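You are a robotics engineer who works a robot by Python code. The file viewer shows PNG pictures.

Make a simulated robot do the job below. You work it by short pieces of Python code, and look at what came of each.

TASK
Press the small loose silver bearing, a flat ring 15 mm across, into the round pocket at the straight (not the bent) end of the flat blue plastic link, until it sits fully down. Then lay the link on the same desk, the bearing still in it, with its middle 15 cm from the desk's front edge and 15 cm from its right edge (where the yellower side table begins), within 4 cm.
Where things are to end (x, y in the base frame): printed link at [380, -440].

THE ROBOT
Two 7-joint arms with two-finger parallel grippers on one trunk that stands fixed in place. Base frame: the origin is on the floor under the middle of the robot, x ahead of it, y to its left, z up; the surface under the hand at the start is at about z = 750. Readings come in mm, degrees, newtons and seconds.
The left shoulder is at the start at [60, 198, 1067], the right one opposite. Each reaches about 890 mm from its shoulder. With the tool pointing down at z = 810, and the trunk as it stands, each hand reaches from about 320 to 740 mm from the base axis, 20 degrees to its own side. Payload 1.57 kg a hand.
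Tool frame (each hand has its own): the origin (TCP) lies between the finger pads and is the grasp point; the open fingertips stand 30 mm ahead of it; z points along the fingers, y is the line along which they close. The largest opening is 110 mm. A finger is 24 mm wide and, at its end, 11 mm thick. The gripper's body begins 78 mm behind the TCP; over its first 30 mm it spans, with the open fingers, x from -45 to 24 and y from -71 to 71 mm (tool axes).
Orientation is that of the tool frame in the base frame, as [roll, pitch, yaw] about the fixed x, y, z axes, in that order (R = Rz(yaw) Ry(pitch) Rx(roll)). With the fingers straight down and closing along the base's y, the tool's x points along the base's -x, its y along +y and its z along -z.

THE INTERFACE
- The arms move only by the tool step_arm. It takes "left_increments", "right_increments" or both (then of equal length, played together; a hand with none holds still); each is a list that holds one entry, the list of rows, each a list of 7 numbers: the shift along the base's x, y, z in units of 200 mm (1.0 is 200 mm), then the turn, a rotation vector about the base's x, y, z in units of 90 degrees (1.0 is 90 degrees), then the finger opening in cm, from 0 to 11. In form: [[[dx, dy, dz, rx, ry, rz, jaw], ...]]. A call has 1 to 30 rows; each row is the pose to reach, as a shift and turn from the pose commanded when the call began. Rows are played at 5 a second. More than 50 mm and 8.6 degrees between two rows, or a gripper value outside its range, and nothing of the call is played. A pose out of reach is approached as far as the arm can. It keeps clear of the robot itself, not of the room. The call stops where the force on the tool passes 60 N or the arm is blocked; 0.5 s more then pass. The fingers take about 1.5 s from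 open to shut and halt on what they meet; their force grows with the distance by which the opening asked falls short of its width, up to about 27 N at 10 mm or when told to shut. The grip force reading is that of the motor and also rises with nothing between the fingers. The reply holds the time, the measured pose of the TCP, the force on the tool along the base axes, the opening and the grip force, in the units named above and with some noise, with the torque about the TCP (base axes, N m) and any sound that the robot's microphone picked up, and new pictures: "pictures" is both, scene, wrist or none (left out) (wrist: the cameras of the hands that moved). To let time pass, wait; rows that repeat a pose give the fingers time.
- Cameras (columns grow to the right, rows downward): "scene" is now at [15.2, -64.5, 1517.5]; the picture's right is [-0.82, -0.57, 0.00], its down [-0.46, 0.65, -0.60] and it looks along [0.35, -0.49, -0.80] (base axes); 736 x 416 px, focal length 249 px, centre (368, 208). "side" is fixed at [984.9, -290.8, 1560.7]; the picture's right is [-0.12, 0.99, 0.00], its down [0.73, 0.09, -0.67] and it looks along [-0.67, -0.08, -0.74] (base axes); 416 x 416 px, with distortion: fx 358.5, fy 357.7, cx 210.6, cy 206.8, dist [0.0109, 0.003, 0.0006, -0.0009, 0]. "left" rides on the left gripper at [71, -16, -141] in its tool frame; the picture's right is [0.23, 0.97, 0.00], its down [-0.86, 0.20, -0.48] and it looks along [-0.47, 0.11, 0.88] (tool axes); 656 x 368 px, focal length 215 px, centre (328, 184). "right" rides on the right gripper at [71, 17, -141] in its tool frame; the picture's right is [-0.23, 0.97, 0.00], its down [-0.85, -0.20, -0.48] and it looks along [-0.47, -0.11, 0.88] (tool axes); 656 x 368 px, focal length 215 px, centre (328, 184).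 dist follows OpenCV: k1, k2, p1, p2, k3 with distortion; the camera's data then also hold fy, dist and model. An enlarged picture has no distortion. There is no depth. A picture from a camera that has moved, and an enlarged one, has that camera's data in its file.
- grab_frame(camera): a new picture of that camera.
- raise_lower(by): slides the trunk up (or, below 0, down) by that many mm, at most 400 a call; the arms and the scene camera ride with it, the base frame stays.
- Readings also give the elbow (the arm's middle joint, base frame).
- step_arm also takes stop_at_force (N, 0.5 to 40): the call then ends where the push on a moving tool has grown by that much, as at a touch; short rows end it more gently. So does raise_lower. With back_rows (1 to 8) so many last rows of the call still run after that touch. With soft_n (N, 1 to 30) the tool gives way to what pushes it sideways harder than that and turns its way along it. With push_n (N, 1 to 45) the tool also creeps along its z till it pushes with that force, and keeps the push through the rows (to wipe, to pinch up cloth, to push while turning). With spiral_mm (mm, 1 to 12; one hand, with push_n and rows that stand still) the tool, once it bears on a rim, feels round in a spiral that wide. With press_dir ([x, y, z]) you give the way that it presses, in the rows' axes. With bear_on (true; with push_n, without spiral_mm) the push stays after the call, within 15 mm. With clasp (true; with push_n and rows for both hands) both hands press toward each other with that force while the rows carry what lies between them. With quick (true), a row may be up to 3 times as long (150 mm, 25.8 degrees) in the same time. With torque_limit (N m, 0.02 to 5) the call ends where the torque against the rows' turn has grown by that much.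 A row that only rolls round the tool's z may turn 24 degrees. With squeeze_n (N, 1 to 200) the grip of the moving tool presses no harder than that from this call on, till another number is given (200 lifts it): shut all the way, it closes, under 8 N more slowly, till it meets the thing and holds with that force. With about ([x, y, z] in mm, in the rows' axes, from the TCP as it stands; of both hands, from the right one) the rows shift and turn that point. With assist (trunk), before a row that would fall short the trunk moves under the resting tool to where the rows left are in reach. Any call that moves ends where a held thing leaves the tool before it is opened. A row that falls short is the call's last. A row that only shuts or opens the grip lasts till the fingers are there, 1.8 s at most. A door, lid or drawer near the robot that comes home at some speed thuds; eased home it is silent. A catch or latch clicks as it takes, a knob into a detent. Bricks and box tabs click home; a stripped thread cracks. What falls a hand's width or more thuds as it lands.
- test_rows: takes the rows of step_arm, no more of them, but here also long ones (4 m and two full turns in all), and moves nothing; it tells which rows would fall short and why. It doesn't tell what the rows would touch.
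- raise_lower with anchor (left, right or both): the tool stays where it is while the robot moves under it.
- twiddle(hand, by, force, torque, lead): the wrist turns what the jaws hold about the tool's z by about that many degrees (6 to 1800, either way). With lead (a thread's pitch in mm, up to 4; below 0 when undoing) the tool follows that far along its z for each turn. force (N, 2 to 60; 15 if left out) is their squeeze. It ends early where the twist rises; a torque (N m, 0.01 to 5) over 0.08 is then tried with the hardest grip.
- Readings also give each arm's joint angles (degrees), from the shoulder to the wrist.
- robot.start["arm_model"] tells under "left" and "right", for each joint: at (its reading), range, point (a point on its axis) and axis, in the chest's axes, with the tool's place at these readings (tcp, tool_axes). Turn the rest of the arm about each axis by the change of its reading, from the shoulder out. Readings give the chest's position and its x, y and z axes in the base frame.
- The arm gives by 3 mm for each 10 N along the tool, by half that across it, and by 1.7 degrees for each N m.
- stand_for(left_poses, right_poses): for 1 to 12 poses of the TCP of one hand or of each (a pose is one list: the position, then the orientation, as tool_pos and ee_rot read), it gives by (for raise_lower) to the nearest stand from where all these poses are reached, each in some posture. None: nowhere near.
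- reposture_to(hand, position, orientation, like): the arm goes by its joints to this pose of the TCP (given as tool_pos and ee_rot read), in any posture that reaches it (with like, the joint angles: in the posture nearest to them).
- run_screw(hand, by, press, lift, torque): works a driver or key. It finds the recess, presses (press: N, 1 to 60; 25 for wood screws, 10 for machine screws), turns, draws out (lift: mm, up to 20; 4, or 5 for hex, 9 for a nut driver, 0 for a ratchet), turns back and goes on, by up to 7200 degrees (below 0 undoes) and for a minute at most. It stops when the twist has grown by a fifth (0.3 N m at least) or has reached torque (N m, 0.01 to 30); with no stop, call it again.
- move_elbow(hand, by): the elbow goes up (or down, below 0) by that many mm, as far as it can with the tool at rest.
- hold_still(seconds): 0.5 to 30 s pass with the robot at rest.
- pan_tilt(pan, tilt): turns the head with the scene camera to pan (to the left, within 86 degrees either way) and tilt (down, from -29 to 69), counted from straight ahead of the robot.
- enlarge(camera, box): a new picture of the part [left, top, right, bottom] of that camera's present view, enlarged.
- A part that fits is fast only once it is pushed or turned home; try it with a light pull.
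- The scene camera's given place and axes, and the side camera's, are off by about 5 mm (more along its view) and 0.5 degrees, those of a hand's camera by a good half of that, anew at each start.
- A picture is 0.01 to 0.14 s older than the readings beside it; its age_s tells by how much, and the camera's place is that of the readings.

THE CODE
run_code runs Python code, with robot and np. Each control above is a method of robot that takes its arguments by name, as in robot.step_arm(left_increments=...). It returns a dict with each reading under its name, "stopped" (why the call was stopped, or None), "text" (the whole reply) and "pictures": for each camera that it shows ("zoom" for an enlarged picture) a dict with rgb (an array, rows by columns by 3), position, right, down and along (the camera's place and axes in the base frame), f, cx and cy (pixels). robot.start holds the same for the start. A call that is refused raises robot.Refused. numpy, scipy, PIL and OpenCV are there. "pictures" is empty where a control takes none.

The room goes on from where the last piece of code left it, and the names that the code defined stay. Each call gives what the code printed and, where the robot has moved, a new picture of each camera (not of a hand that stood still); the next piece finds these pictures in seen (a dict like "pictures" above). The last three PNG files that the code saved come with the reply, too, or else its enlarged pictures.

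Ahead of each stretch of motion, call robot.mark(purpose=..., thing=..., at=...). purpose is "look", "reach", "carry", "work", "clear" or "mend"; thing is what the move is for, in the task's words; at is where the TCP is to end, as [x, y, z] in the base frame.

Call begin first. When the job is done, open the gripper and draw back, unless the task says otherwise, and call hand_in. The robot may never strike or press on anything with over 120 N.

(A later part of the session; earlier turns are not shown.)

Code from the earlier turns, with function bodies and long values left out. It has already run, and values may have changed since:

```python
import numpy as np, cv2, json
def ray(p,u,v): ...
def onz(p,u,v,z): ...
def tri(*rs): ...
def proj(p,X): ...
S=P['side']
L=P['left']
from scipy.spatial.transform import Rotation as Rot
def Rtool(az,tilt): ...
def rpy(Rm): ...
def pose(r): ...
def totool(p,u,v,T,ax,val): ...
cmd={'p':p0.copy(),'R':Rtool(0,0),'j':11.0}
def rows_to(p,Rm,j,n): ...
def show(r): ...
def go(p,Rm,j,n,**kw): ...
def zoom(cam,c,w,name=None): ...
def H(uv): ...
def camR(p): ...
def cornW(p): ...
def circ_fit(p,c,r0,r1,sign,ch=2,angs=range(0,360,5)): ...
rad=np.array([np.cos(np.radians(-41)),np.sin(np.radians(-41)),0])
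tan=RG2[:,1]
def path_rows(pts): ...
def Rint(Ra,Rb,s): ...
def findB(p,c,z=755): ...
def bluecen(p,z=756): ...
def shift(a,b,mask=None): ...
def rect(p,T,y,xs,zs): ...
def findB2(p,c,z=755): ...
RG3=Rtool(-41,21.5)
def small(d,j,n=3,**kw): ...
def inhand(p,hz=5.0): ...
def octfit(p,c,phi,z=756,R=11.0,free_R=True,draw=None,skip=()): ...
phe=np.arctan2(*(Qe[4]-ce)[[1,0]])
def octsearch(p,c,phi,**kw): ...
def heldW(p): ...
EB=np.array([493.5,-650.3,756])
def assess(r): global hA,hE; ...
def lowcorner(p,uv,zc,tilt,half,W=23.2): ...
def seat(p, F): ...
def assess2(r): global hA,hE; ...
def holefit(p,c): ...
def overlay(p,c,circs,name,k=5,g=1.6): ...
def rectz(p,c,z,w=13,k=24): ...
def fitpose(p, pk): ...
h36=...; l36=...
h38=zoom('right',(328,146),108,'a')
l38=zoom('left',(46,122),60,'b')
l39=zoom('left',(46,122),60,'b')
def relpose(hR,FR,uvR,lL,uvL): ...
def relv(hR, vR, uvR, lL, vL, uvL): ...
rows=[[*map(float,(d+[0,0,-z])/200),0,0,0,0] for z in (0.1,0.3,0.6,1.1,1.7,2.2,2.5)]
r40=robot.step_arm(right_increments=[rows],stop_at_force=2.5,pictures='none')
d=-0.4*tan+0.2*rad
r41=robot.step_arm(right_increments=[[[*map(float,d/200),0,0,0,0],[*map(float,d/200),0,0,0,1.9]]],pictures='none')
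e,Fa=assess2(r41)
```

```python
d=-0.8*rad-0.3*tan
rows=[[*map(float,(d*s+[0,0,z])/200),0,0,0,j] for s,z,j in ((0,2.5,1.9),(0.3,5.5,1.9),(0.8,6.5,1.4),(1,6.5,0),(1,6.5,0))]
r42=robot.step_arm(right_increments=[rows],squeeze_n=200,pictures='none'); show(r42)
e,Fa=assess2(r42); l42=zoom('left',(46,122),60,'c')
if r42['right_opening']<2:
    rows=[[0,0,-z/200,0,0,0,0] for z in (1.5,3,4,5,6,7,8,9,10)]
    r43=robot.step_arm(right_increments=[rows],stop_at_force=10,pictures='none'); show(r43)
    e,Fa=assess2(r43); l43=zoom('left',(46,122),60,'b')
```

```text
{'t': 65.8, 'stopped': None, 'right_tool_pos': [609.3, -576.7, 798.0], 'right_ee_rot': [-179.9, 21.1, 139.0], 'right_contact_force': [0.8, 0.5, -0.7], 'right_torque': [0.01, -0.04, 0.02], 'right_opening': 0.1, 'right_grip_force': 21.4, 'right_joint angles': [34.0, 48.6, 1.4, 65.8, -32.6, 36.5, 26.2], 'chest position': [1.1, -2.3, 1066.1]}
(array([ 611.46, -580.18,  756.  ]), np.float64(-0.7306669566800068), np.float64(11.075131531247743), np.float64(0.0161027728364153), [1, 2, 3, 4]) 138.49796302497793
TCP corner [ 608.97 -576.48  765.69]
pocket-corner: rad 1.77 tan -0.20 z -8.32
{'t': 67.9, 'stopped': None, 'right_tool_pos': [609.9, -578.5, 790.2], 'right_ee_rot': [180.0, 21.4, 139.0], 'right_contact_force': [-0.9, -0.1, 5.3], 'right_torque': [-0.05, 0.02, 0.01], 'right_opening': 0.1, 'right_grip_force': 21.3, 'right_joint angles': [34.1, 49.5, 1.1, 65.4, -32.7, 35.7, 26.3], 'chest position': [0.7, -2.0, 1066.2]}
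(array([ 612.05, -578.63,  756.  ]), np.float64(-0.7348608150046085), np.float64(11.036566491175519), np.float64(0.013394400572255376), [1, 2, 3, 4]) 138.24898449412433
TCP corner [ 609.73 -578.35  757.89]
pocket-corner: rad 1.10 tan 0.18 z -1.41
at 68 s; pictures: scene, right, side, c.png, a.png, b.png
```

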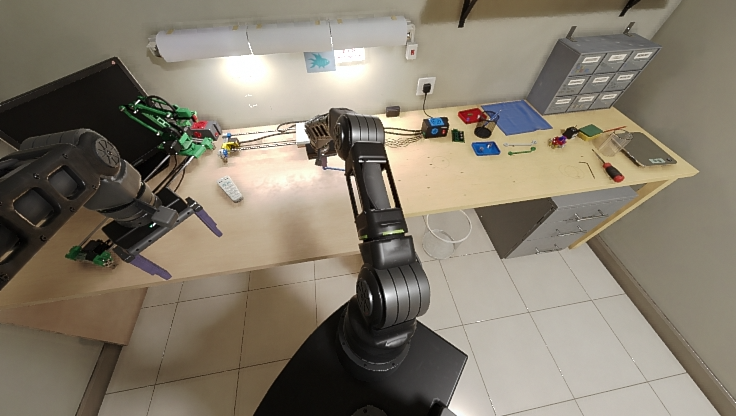

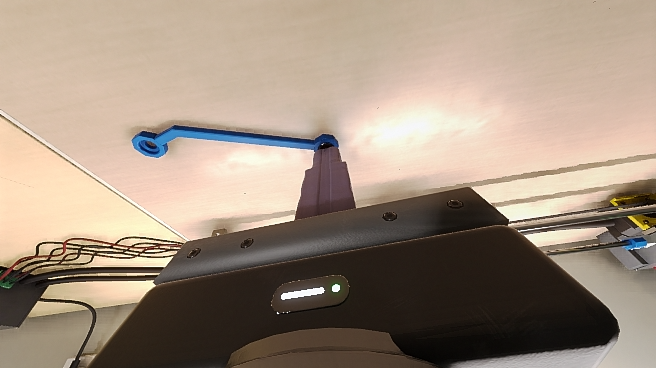

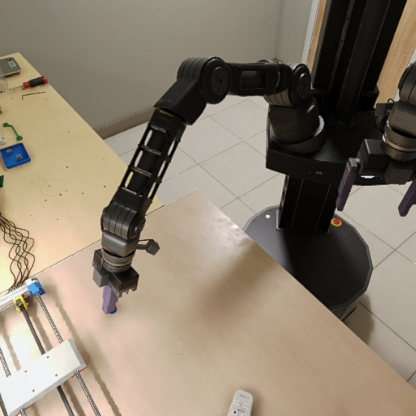

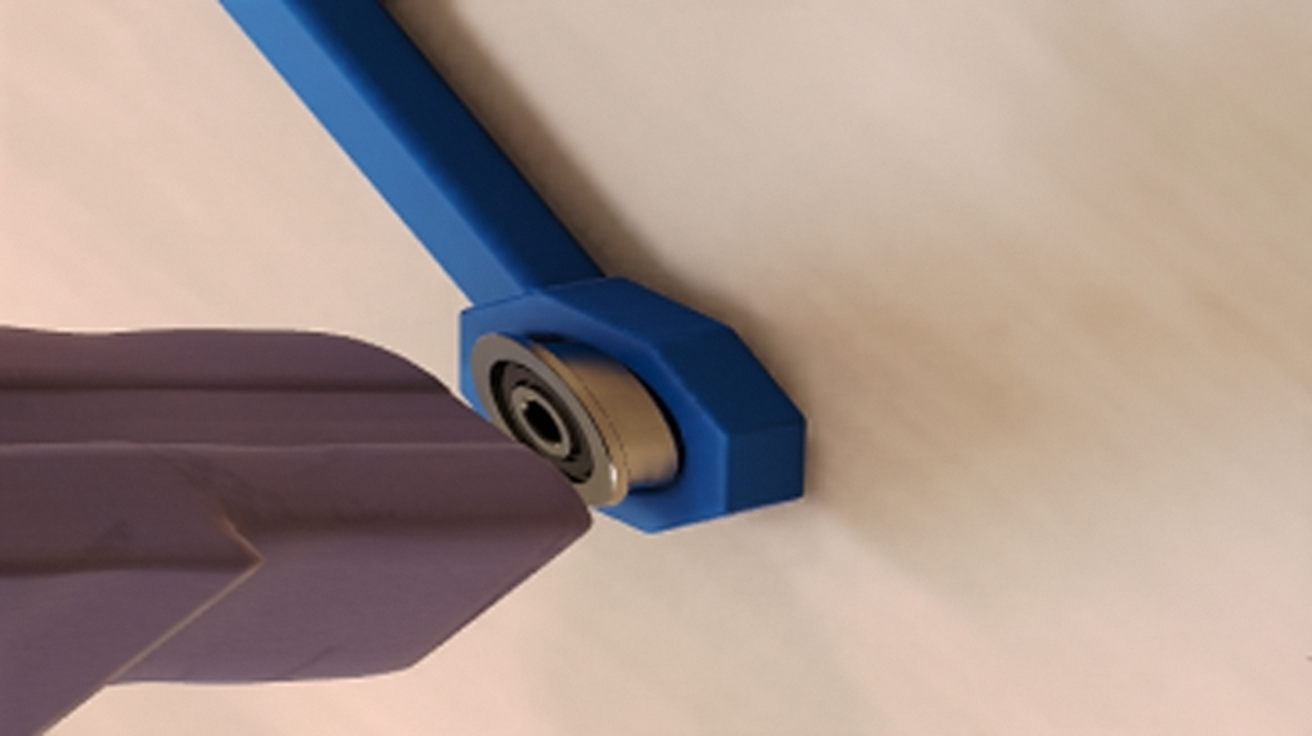

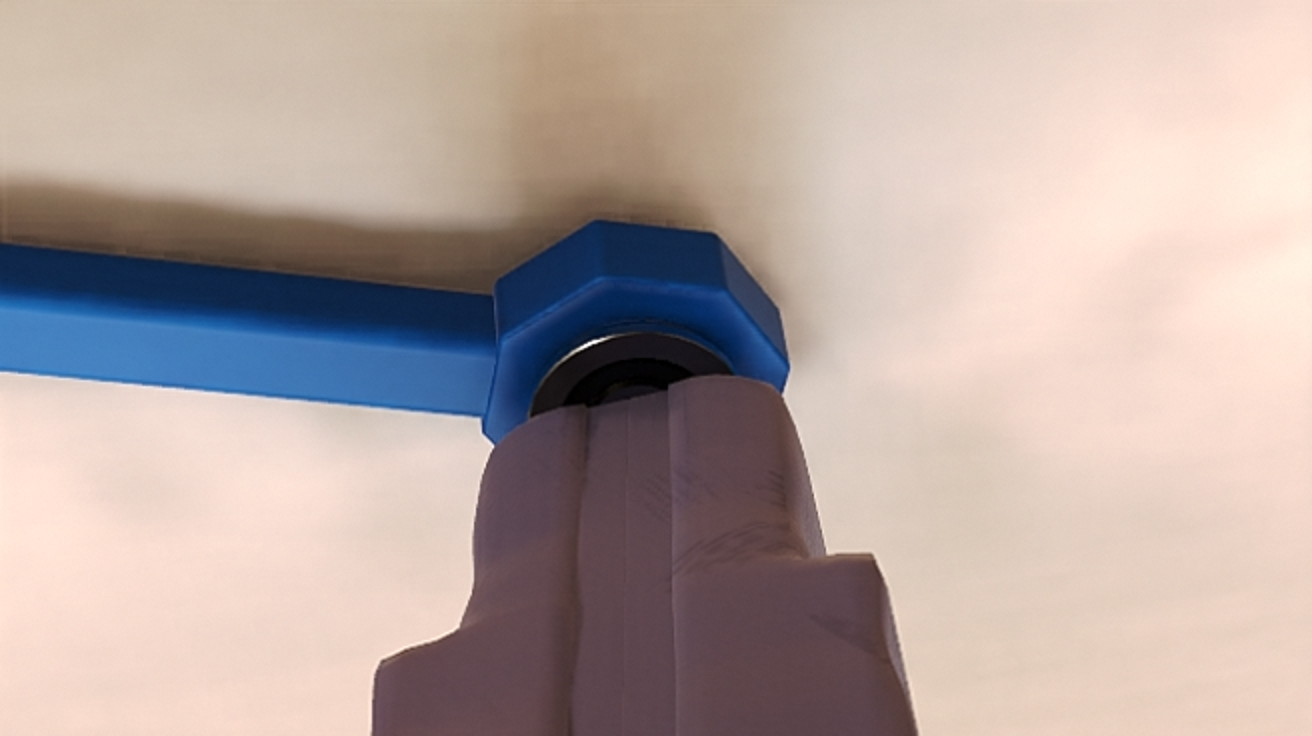

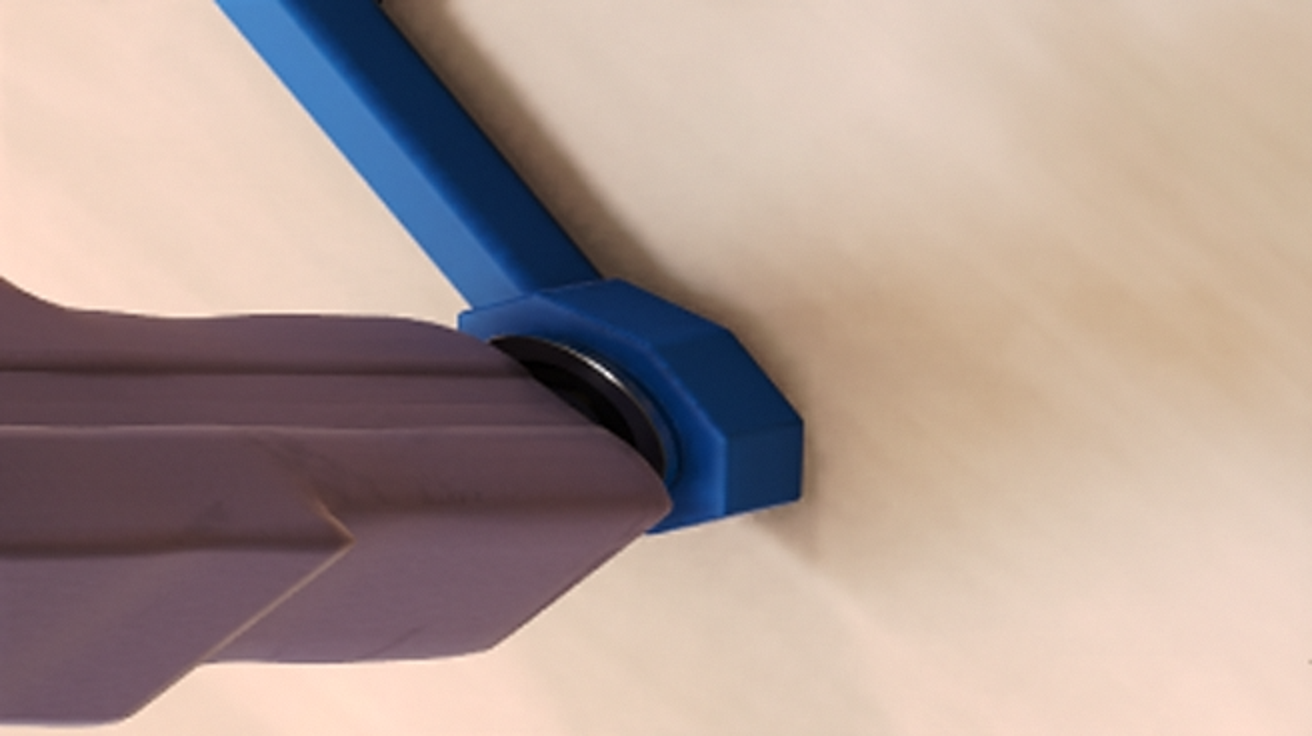

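```python
lat=np.array([-1.8,0.6,0])
rows=[[*map(float,(lat*z/26+[0,0,-z])/200),0,0,0,0] for z in (3,7,11,15,19,22,24.5,26,26,26)]
r44=robot.step_arm(right_increments=[rows],pictures='none'); show(r44)
l44=zoom('left',(46,122),60,'c')
if r44['stopped'] is None:
    rows=[[*map(float,(-lat*min(z,26)/26+[0,0,z])/200),0,0,0,j] for z,j in ((6,0),(15,0),(24,0),(32,0),(40,1.9),(45,1.9))]
    r45=robot.step_arm(right_increments=[rows],pictures='none'); show(r45)
    e,Fa=assess2(r45); print(seat(hA,Fa)); l45=zoom('left',(46,122),60,'b')
```

```text
{'t': 70.0, 'stopped': None, 'right_tool_pos': [609.6, -578.5, 788.8], 'right_ee_rot': [179.9, 22.7, 138.9], 'right_contact_force': [-6.0, 2.3, 48.8], 'right_torque': [0.07, 0.19, 0.0], 'right_opening': 0.1, 'right_grip_force': 21.4, 'right_joint angles': [33.9, 50.0, 0.4, 65.7, -33.0, 33.8, 27.0], 'chest position': [-3.2, 1.7, 1067.0]}
{'t': 71.7, 'stopped': None, 'right_tool_pos': [609.1, -577.6, 805.9], 'right_ee_rot': [-179.9, 21.5, 139.1], 'right_contact_force': [0.3, -0.3, 1.0], 'right_torque': [-0.03, -0.02, -0.01], 'right_opening': 19.1, 'right_grip_force': 0.0, 'right_joint angles': [33.4, 47.5, 0.7, 66.4, -32.0, 36.6, 26.0], 'chest position': [2.5, -1.7, 1067.2]}
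(array([ 611.68, -579.12,  756.  ]), np.float64(-0.7343323151471064), np.float64(11.122854179975104), np.float64(0.020612661156278914), [0, 1, 2, 3, 4]) 138.60488699095305
TCP corner [ 608.94 -577.53  773.59]
pocket-corner: rad 1.76 tan 0.26 z -16.75
(np.float64(2.41), array([0.07, 0.06]), (np.float64(10.885), np.float64(0.032), np.int64(59)), array([ 611.75, -579.06,  758.41]))
at 72 s; pictures: scene, right, side, c.png, a.png, b.png
```

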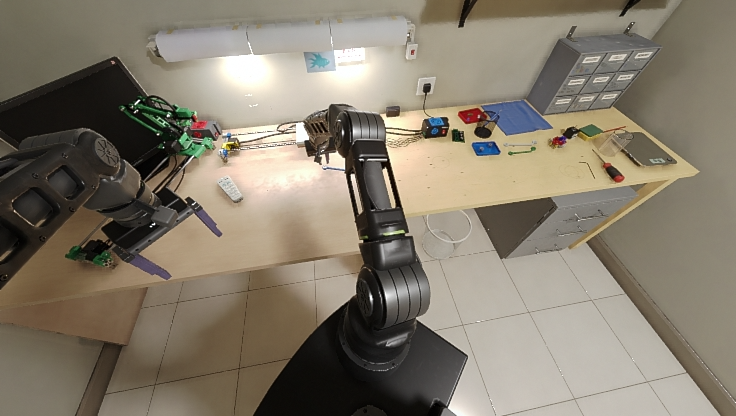

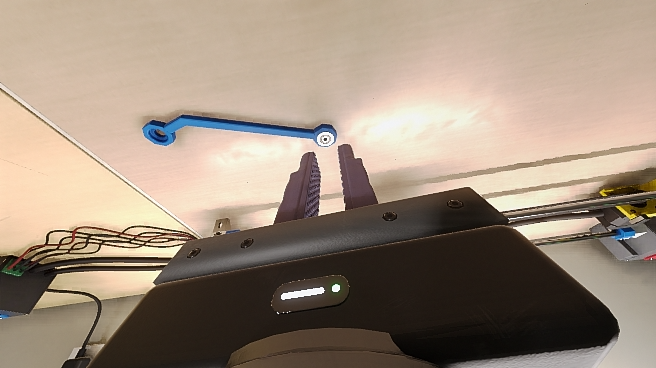

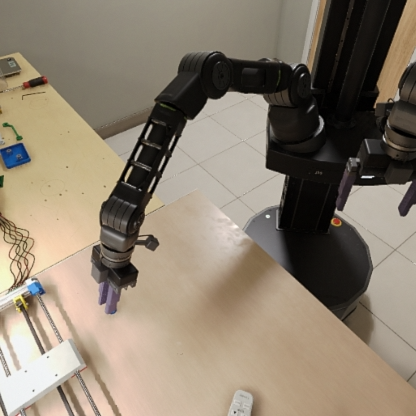

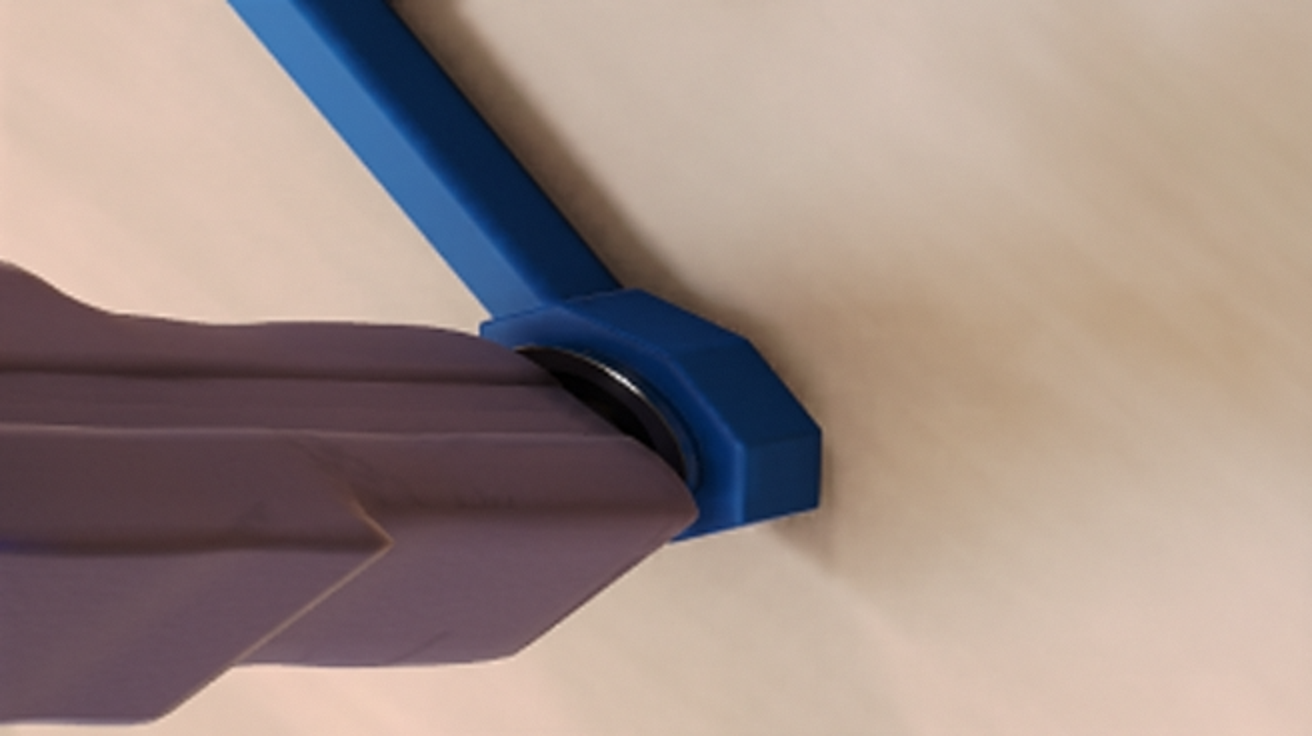

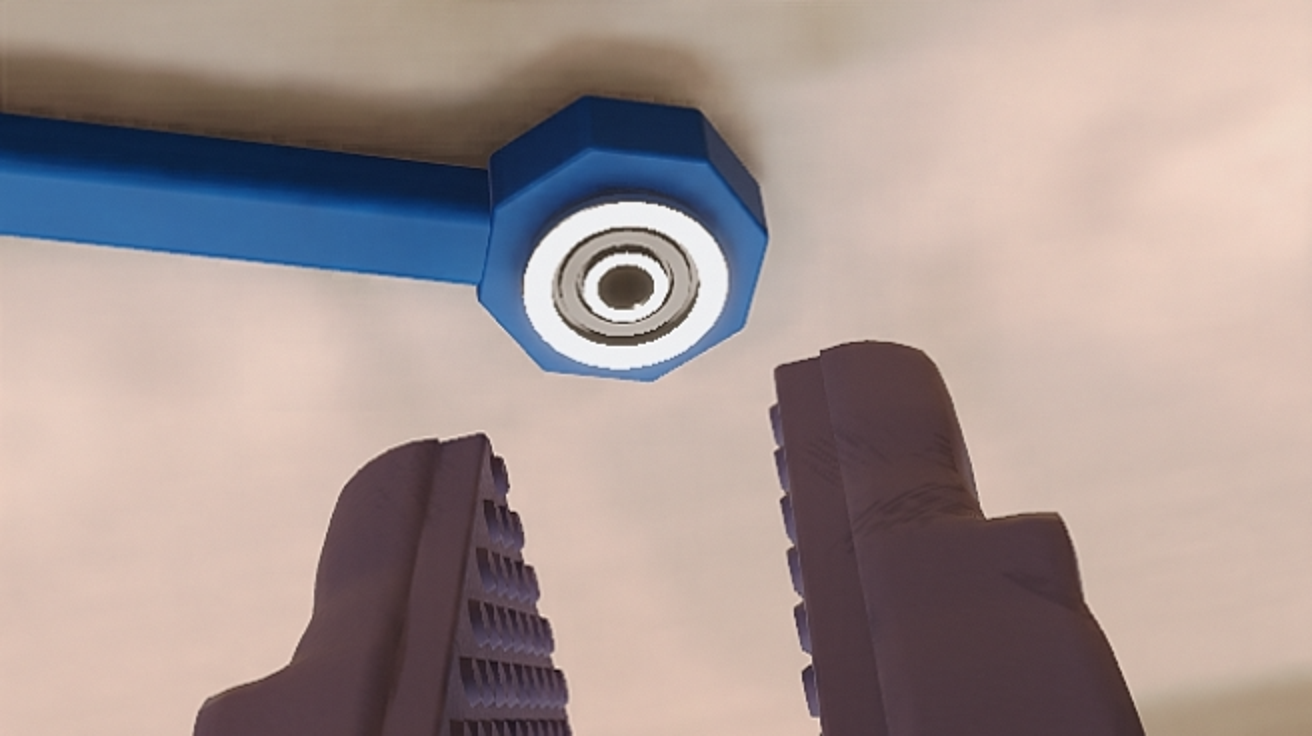

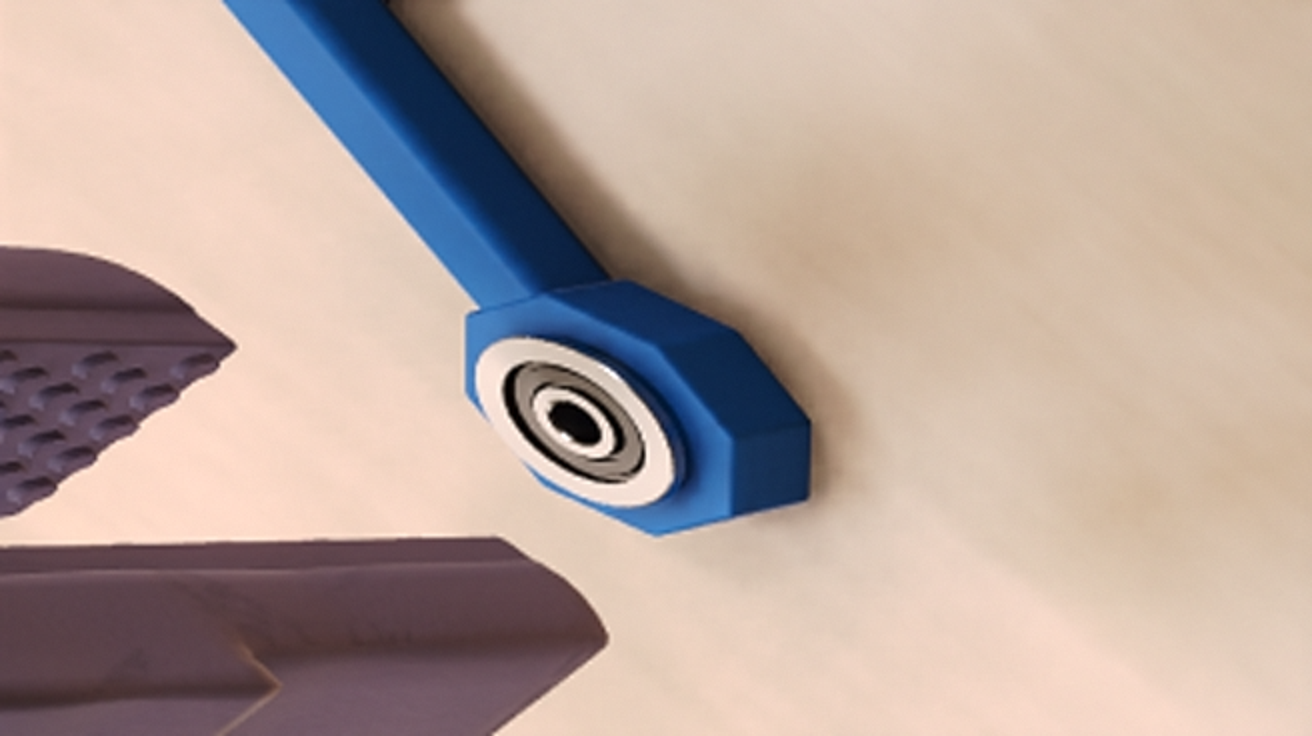

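```python
Fb=octsearch(hE,EB,phe); o=hA['position']; k=136.8/np.linalg.norm(Fa[0]-Fb[0])
PA=o+(Fa[0]-o)*k; PB=o+(Fb[0]-o)*k; print(PA,PB)
hd=np.degrees(Fa[1])+67.5; print('bar heading',hd)
e1=onz(hA,*H((0,236)),756); e2=onz(hA,*H((476,283)),756); print(np.degrees(np.arctan2(*(e2-e1)[[1,0]])))
u=np.array([np.cos(np.radians(hd)),np.sin(np.radians(hd)),0]); nrm=np.array([u[1],-u[0],0])
PA0=np.array([610.6,-578.6,750]); MID=PA0+(PB-PA)/2; print('mid',MID)
cmd.update(p=np.array(r45['right_tool_pos']),R=RG3,j=1.9)
TIP=np.array([0,0,30.])
def Rlink(roll): return Rot.from_rotvec(np.radians(roll)*u).as_matrix()@Rtool(hd,0)
def tip_rows(pts):
    out=[]
    for c,Rm,j in pts:
        p=np.array(c)-Rm@TIP
        out.append([*map(float,(p-cmd['p'])/200),*map(float,Rot.from_matrix(Rm@cmd['R'].T).as_rotvec(degrees=True)/90),float(j)])
    return out,p
def approach(G,RL,n=13):
    t0=cmd['p']+cmd['R']@TIP; t1=G+[0,0,16]; pts=[]
    for i in range(1,n+1):
        s=i/n; s=s*s*(3-2*s); pts.append((t0+(t1-t0)*s+[0,0,10*np.sin(np.pi*s)],Rint(cmd['R'],RL,s),1.9))
    return pts
for back,roll in ((68,8),(68,7),(75,7),(75,6),(82,6),(82,5),(88,5),(88,4)):
    G=PA0-back*u; RL=Rlink(roll); rows,_=tip_rows(approach(G,RL)+[(G+2*nrm,RL,1.9)])
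    print(back,roll,G,RL[:,2],robot.test_rows(right_increments=[rows])['text'][:150])
```

```text
[ 610.64 -577.95  758.04] [ 495.04 -651.1   758.04]
bar heading 25.425857582000113
26.18438230197065
mid [ 552.8  -615.18  750.  ]
68 8 [ 549.19 -607.8   750.  ] [-0.06  0.13 -0.99] right hand would fall short: row 10, 11, 12, 13, 14 (row 10: joint 6 at its end (1 is at the shoulder); short by 6.0 mm and 7.0 degrees; no clear post
68 7 [ 549.19 -607.8   750.  ] [-0.05  0.11 -0.99] right hand would fall short: row 10, 11, 12, 13, 14 (row 10: joint 6 at its end (1 is at the shoulder); short by 6.0 mm and 6.0 degrees; no clear post
75 7 [ 542.86 -610.8   750.  ] [-0.05  0.11 -0.99] right hand would fall short: row 10, 11, 12, 13, 14 (row 10: joint 6 at its end (1 is at the shoulder); short by 3.0 mm and 3.0 degrees; no clear post
75 6 [ 542.86 -610.8   750.  ] [-0.04  0.09 -0.99] right hand would fall short: row 11, 12, 13, 14 (row 11: joint 6 at its end (1 is at the shoulder); short by 5.0 mm and 5.0 degrees; no clear posture 
82 6 [ 536.54 -613.81  750.  ] [-0.04  0.09 -0.99] right hand would fall short: row 11, 12, 13, 14 (row 11: joint 6 at its end (1 is at the shoulder); short by 5.0 mm and 4.0 degrees; no clear posture 
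82 5 [ 536.54 -613.81  750.  ] [-0.04  0.08 -1.  ] right hand would fall short: row 12, 13, 14 (row 12: joint 6 at its end (1 is at the shoulder); short by 4.0 mm and 3.0 degrees; no clear posture reac
88 5 [ 531.12 -616.38  750.  ] [-0.04  0.08 -1.  ] right hand would fall short: row 12, 13, 14 (row 12: joint 6 at its end (1 is at the shoulder); short by 3.0 mm and 3.0 degrees; no clear posture reac
88 4 [ 531.12 -616.38  750.  ] [-0.03  0.06 -1.  ] every row is in reach
at 72 s; pictures: scene, side
```

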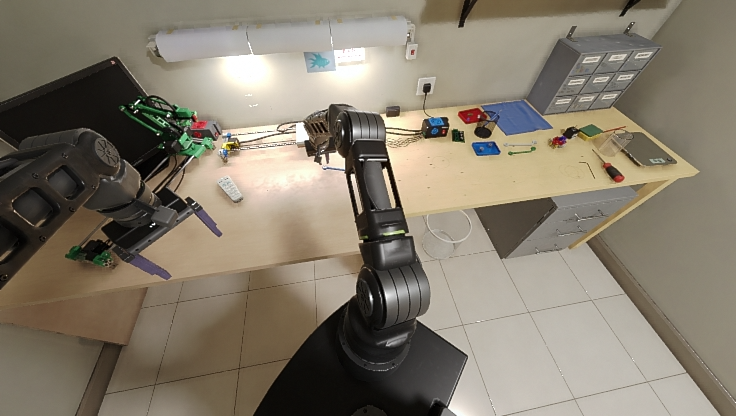

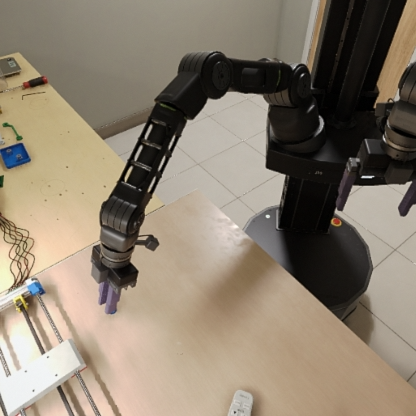

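```python
hd=25.8; u=np.array([np.cos(np.radians(hd)),np.sin(np.radians(hd)),0]); nrm=np.array([u[1],-u[0],0])
for back,roll in ((60,0),(68,0),(75,0),(60,-3),(68,-3),(75,-3),(75,-5)):
    G=PA0-back*u; RL=Rlink(roll); rows,p=tip_rows(approach(G,RL)+[(G+2*nrm,RL,1.9)])
    print(back,roll,G,RL[:,2],robot.test_rows(right_increments=[rows])['text'][:150], robot.stand_for(right_poses=[list(map(float,[*p,*rpy(RL)]))])['by'])
```

```text
60 0 [ 556.58 -604.71  750.  ] [ 0.  0. -1.] every row is in reach None
68 0 [ 549.38 -608.2   750.  ] [ 0.  0. -1.] every row is in reach None
75 0 [ 543.08 -611.24  750.  ] [ 0.  0. -1.] every row is in reach None
60 -3 [ 556.58 -604.71  750.  ] [ 0.02 -0.05 -1.  ] every row is in reach None
68 -3 [ 549.38 -608.2   750.  ] [ 0.02 -0.05 -1.  ] every row is in reach None
75 -3 [ 543.08 -611.24  750.  ] [ 0.02 -0.05 -1.  ] every row is in reach None
75 -5 [ 543.08 -611.24  750.  ] [ 0.04 -0.08 -1.  ] every row is in reach None
at 72 s; pictures: scene, side
```

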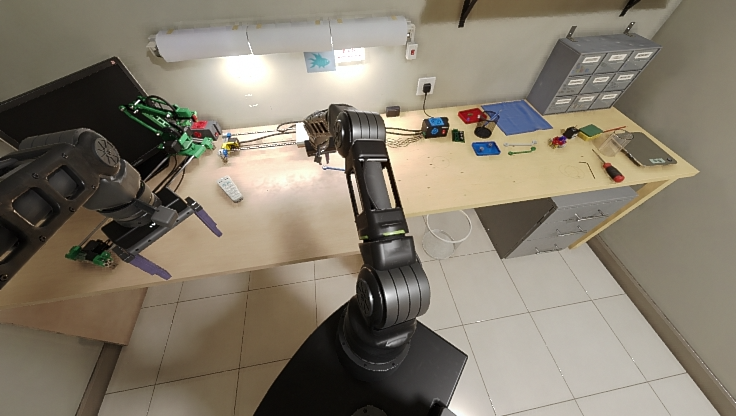

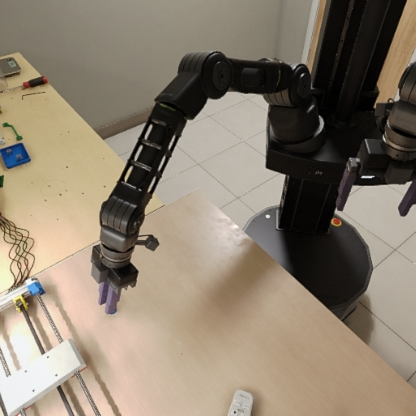

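```python
G=PA0-72*u; RL=Rlink(-2.5); pts=[(a,b,2.4) for a,b,_ in approach(G,RL,14)]; rows,pe=tip_rows(pts)
robot.mark(purpose='reach',thing='blue plastic link',at=[float(v) for v in pe+[0,0,-14]])
r46=robot.step_arm(right_increments=[rows],pictures='none'); cmd.update(p=pe,R=RL,j=2.4); show(r46); print(pe,rpy(RL))
h46=zoom('right',(328,160),140,'a'); print(cornW(h46)); s46=zoom('side',(106,288),68,'b'); l46=zoom('left',(45,85),90,'c')
```

```text
{'t': 74.9, 'stopped': None, 'right_tool_pos': [545.1, -608.6, 797.1], 'right_ee_rot': [-177.5, -0.1, -154.1], 'right_contact_force': [-0.3, -0.3, -0.4], 'right_torque': [-0.02, -0.02, 0.01], 'right_opening': 24.2, 'right_grip_force': 0.1, 'right_joint angles': [45.2, 57.8, 16.7, 43.3, -33.4, 67.7, -54.3], 'chest position': [2.5, -1.9, 1067.2]}
[ 545.21 -608.76  795.97] [-177.5    0.  -154.2]
[ 534.45 -616.05  766.84]
at 75 s; pictures: scene, right, side, a.png, b.png, c.png
```

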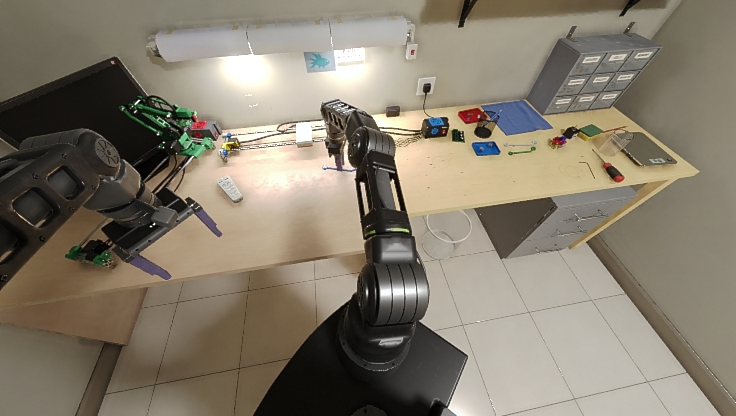

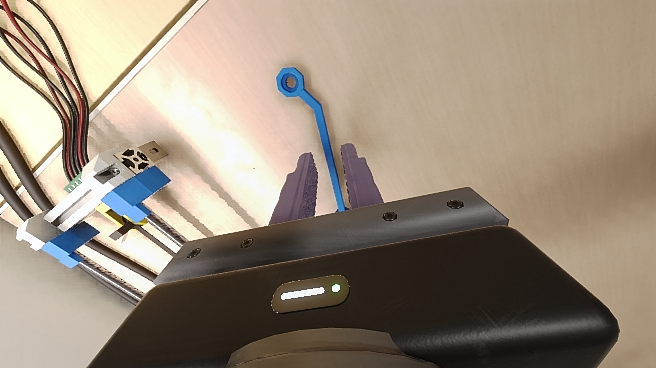

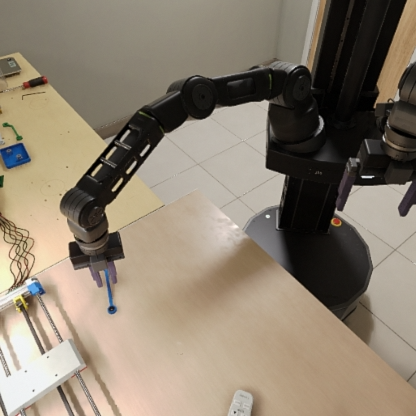

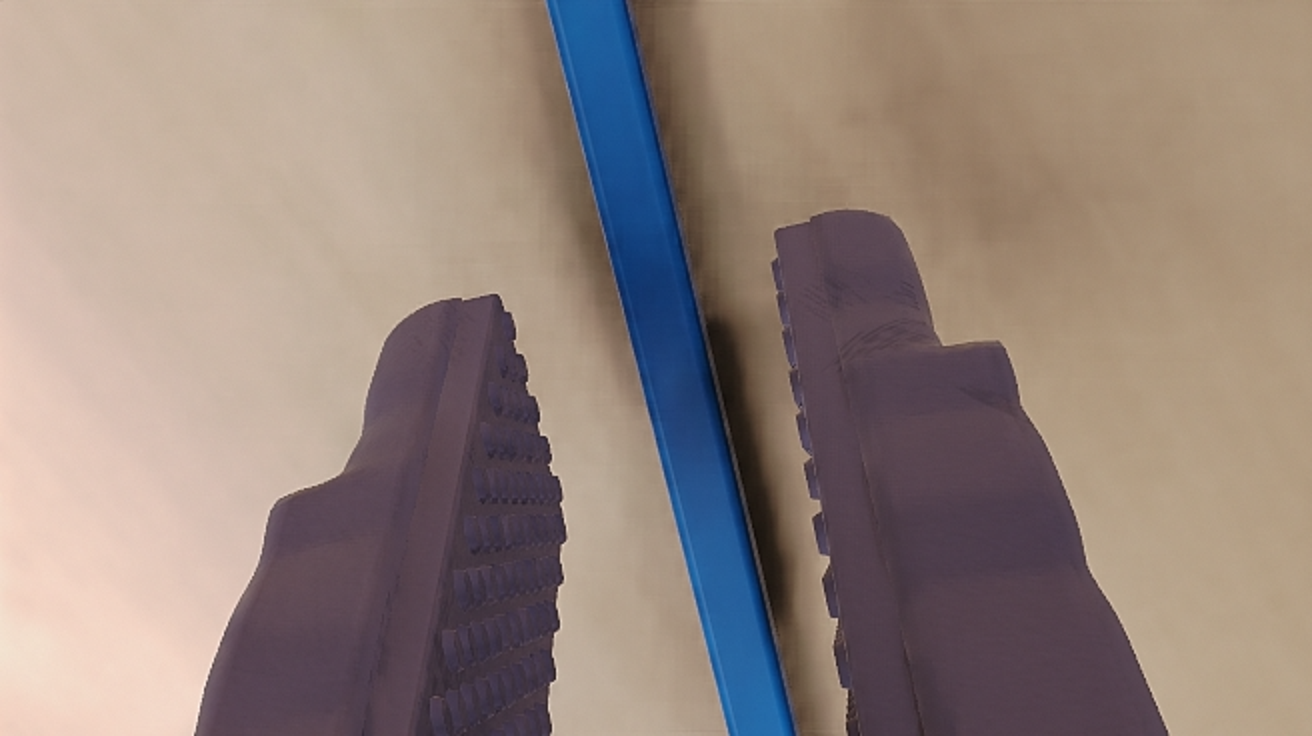

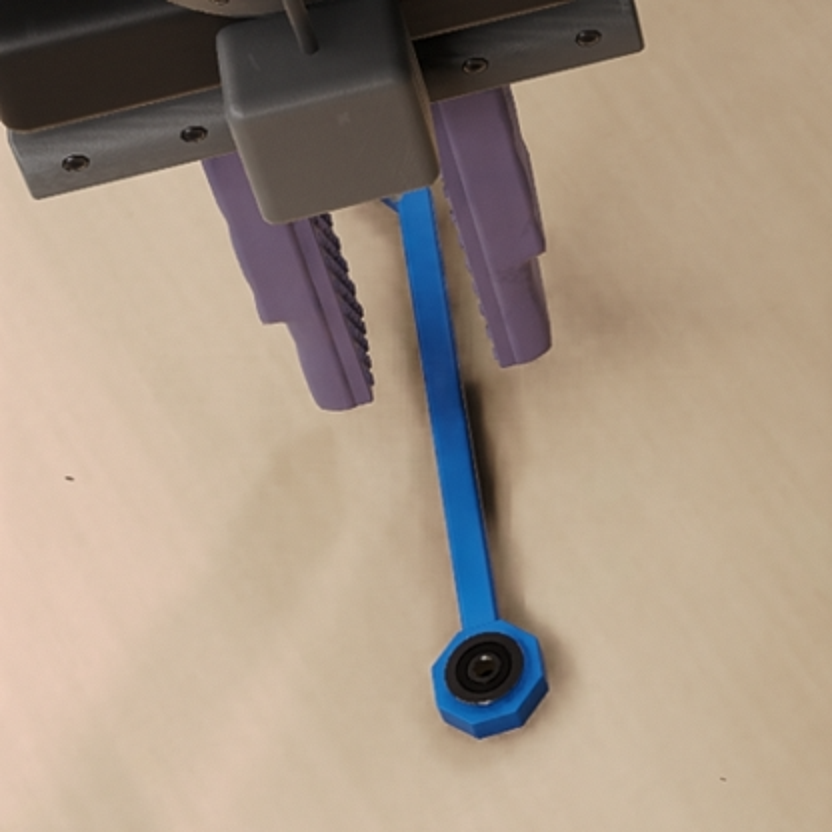

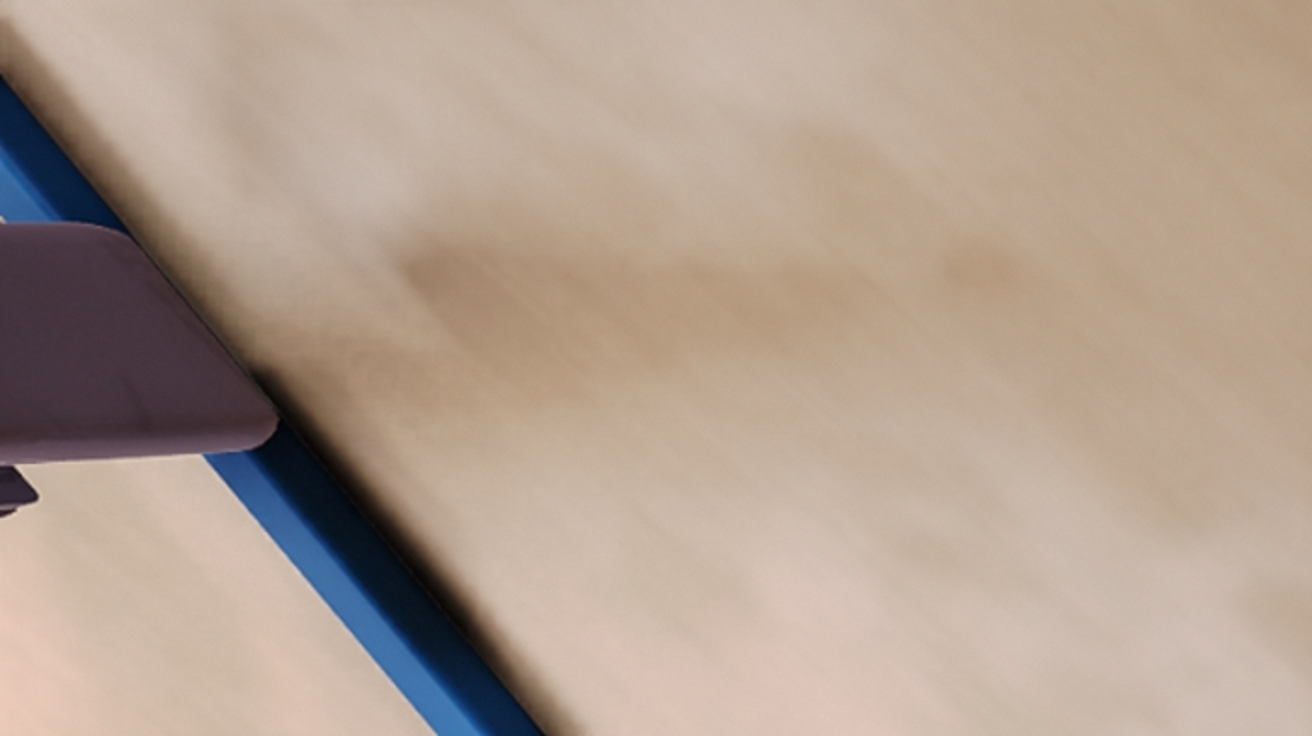

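```python
cw=cornW(h46); Q=[onz(h46,*H(v),755.5) for v in ((546,0),(624,0),(728,734),(790,734))]
print([round((q-cw)@nrm,2) for q in Q]); dn=np.mean([(q-cw)@nrm for q in Q])
r47=small(dn*nrm+[0,0,-15.4],1.8,6,stop_at_force=3)
if r47['stopped'] is None or r47['right_tool_pos'][2]<783:
    r48=robot.step_arm(right_increments=[[[0,0,0,0,0,0,0]]],squeeze_n=7,pictures='none'); cmd['j']=0; show(r48)
h48=zoom('right',(328,160),140,'a'); s48=zoom('side',(106,288),68,'b'); l48=zoom('left',(45,105),90,'c')
```

```text
[np.float64(3.65), np.float64(-3.1), np.float64(4.14), np.float64(-2.34)]
{'t': 76.4, 'stopped': None, 'right_tool_pos': [546.1, -609.0, 780.8], 'right_ee_rot': [-177.7, 0.0, -154.1], 'right_contact_force': [-0.2, 0.4, 0.3], 'right_torque': [0.01, 0.01, 0.01], 'right_opening': 18.1, 'right_grip_force': 0.0, 'right_joint angles': [45.3, 59.7, 16.4, 42.2, -33.5, 66.9, -54.5], 'chest position': [2.5, -1.9, 1067.2]}
{'t': 77.8, 'stopped': None, 'right_tool_pos': [546.6, -609.2, 781.3], 'right_ee_rot': [-177.7, 0.0, -154.1], 'right_contact_force': [0.1, 0.3, 0.0], 'right_torque': [-0.02, 0.0, 0.01], 'right_opening': 6.0, 'right_grip_force': 17.6, 'right_joint angles': [45.2, 59.8, 16.4, 41.9, -33.5, 67.0, -54.6], 'chest position': [2.5, -1.9, 1067.2]}
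at 78 s; pictures: scene, right, side, a.png, b.png, c.png
```

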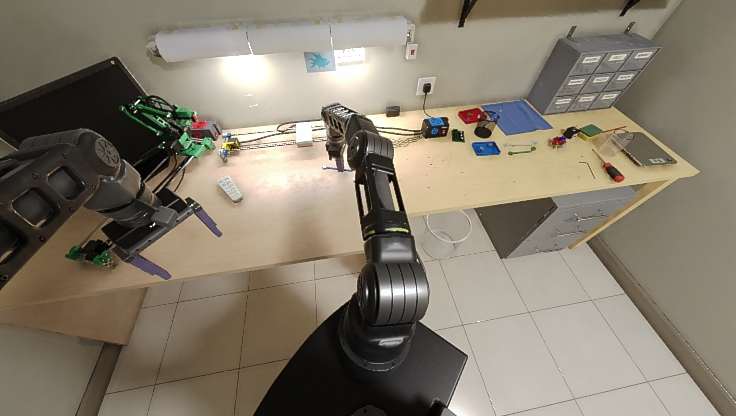

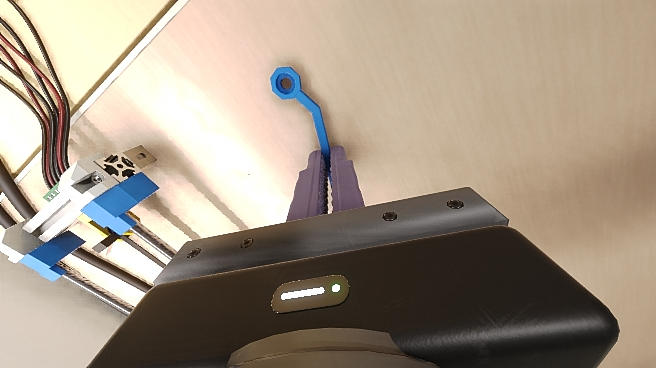

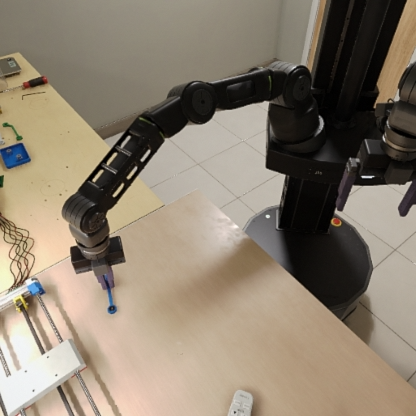

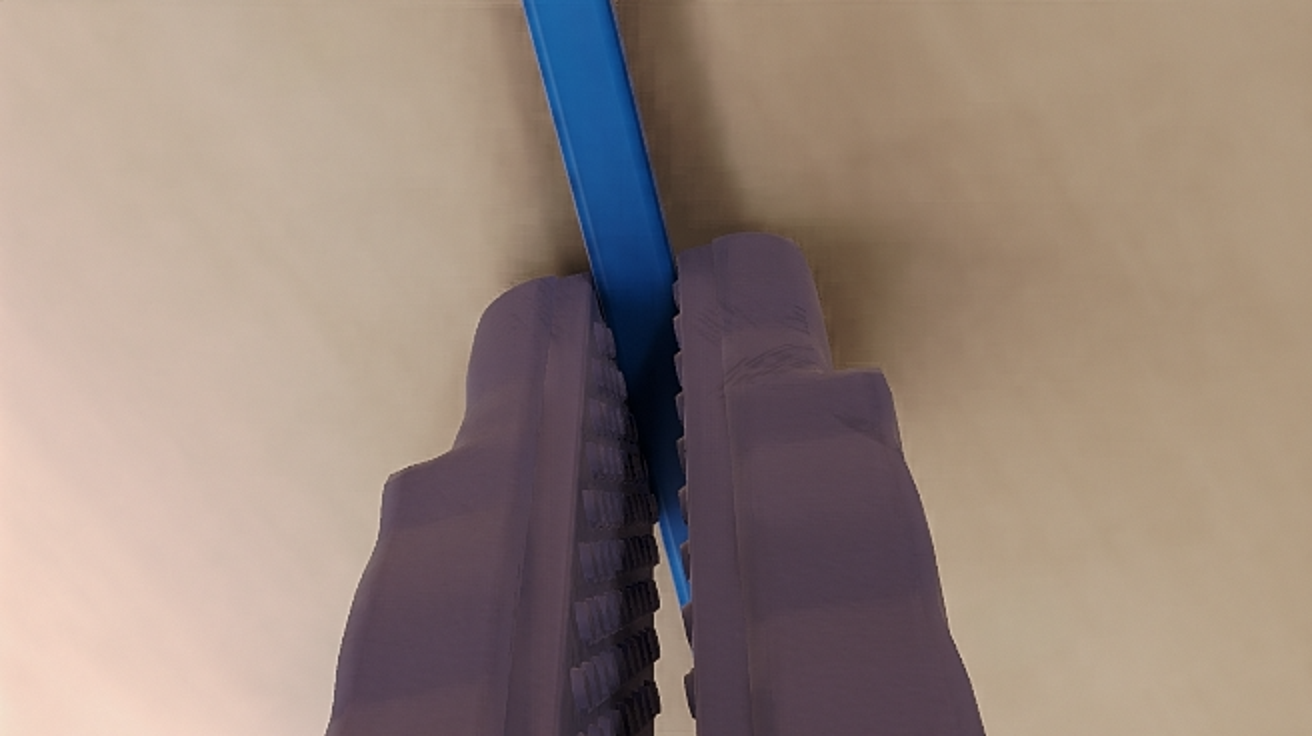

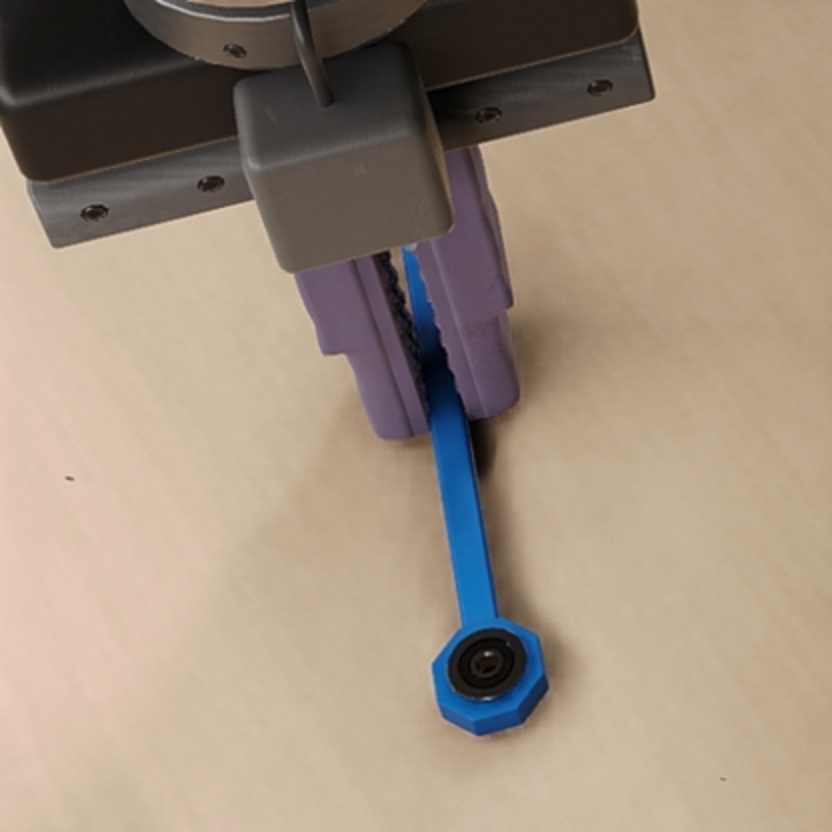

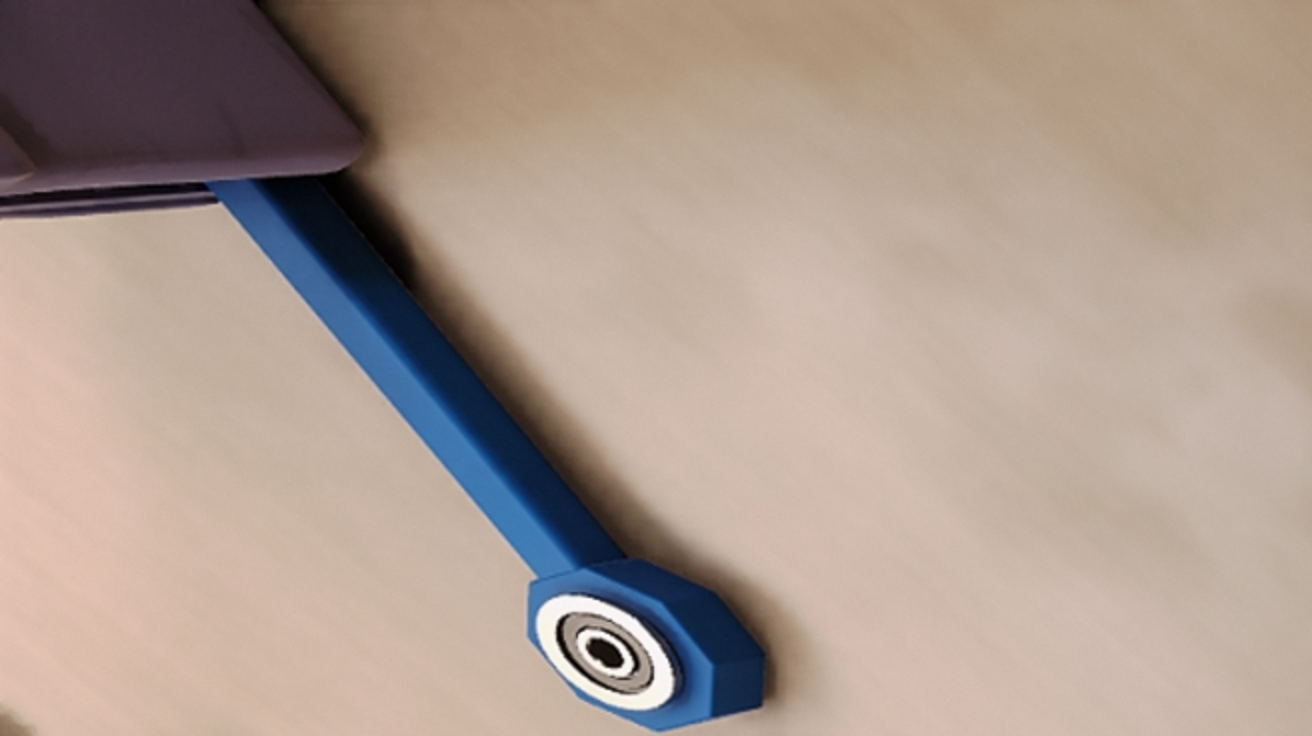

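```python
t0=cmd['p']+RL@TIP; D=np.array([-171.5,173.0,0]); RL0=Rlink(-0.2); n=24; pts=[]
for i in range(1,n+1):
    s=np.clip((i-2)/(n-3),0,1); s=s*s*(3-2*s)
    z=np.interp(i,[0,1,2,3,4,6,18,21,24],[0,0.5,3,7,11,15,15,10,6])
    pts.append((t0+D*s+[0,0,z],Rint(RL,RL0,s),0))
rows,pe=tip_rows(pts); t=robot.test_rows(right_increments=[rows])['text']; print(t)
if t.startswith('every'):
    robot.mark(purpose='carry',thing='blue plastic link',at=[float(v) for v in pe+[0,0,-6]])
    r49=robot.step_arm(right_increments=[rows],squeeze_n=200,pictures='none'); cmd.update(p=pe,R=RL0); show(r49)
    h49=zoom('right',(315,120),220,'a'); s49=zoom('side',proj(S,[380,-440,755]),68,'b'); l49=zoom('left',proj(L,[385,-440,755]),130,'c')
```

```text
every row is in reach
{'t': 82.9, 'stopped': None, 'right_tool_pos': [376.6, -437.6, 787.3], 'right_ee_rot': [179.9, 0.0, -154.2], 'right_contact_force': [0.6, 0.2, -0.2], 'right_torque': [0.02, -0.03, -0.02], 'right_opening': 6.0, 'right_grip_force': 17.5, 'right_joint angles': [50.2, 21.5, 14.8, 117.6, -38.8, 35.3, -31.9], 'chest position': [0.8, -1.1, 1066.8]}
Traceback (most recent call last):
  File "code59", line 11, in <module>
    h49=zoom('right',(315,120),220,'a'); s49=zoom('side',proj(S,[380,-440,755]),68,'b'); l49=zoom('left',proj(L,[385,-440,755]),130,'c')
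                                                                                             ~~~~^^^^^^^^^^^^^^^^^^^^^^^^^^^^^^^^^^^^^^^
  File "code8", line 4, in zoom
    h=w*asp; r=robot.enlarge(camera=cam,box=[int(round(v)) for v in (c[0]-w/2,c[1]-h/2,c[0]+w/2,c[1]+h/2)])
               ~~~~~~~~~~~~~^^^^^^^^^^^^^^^^^^^^^^^^^^^^^^^^^^^^^^^^^^^^^^^^^^^^^^^^^^^^^^^^^^^^^^^^^^^^^^^
Refused: -36 is not a number from 0 to 368
at 83 s; pictures: scene, right, side, a.png, b.png
```

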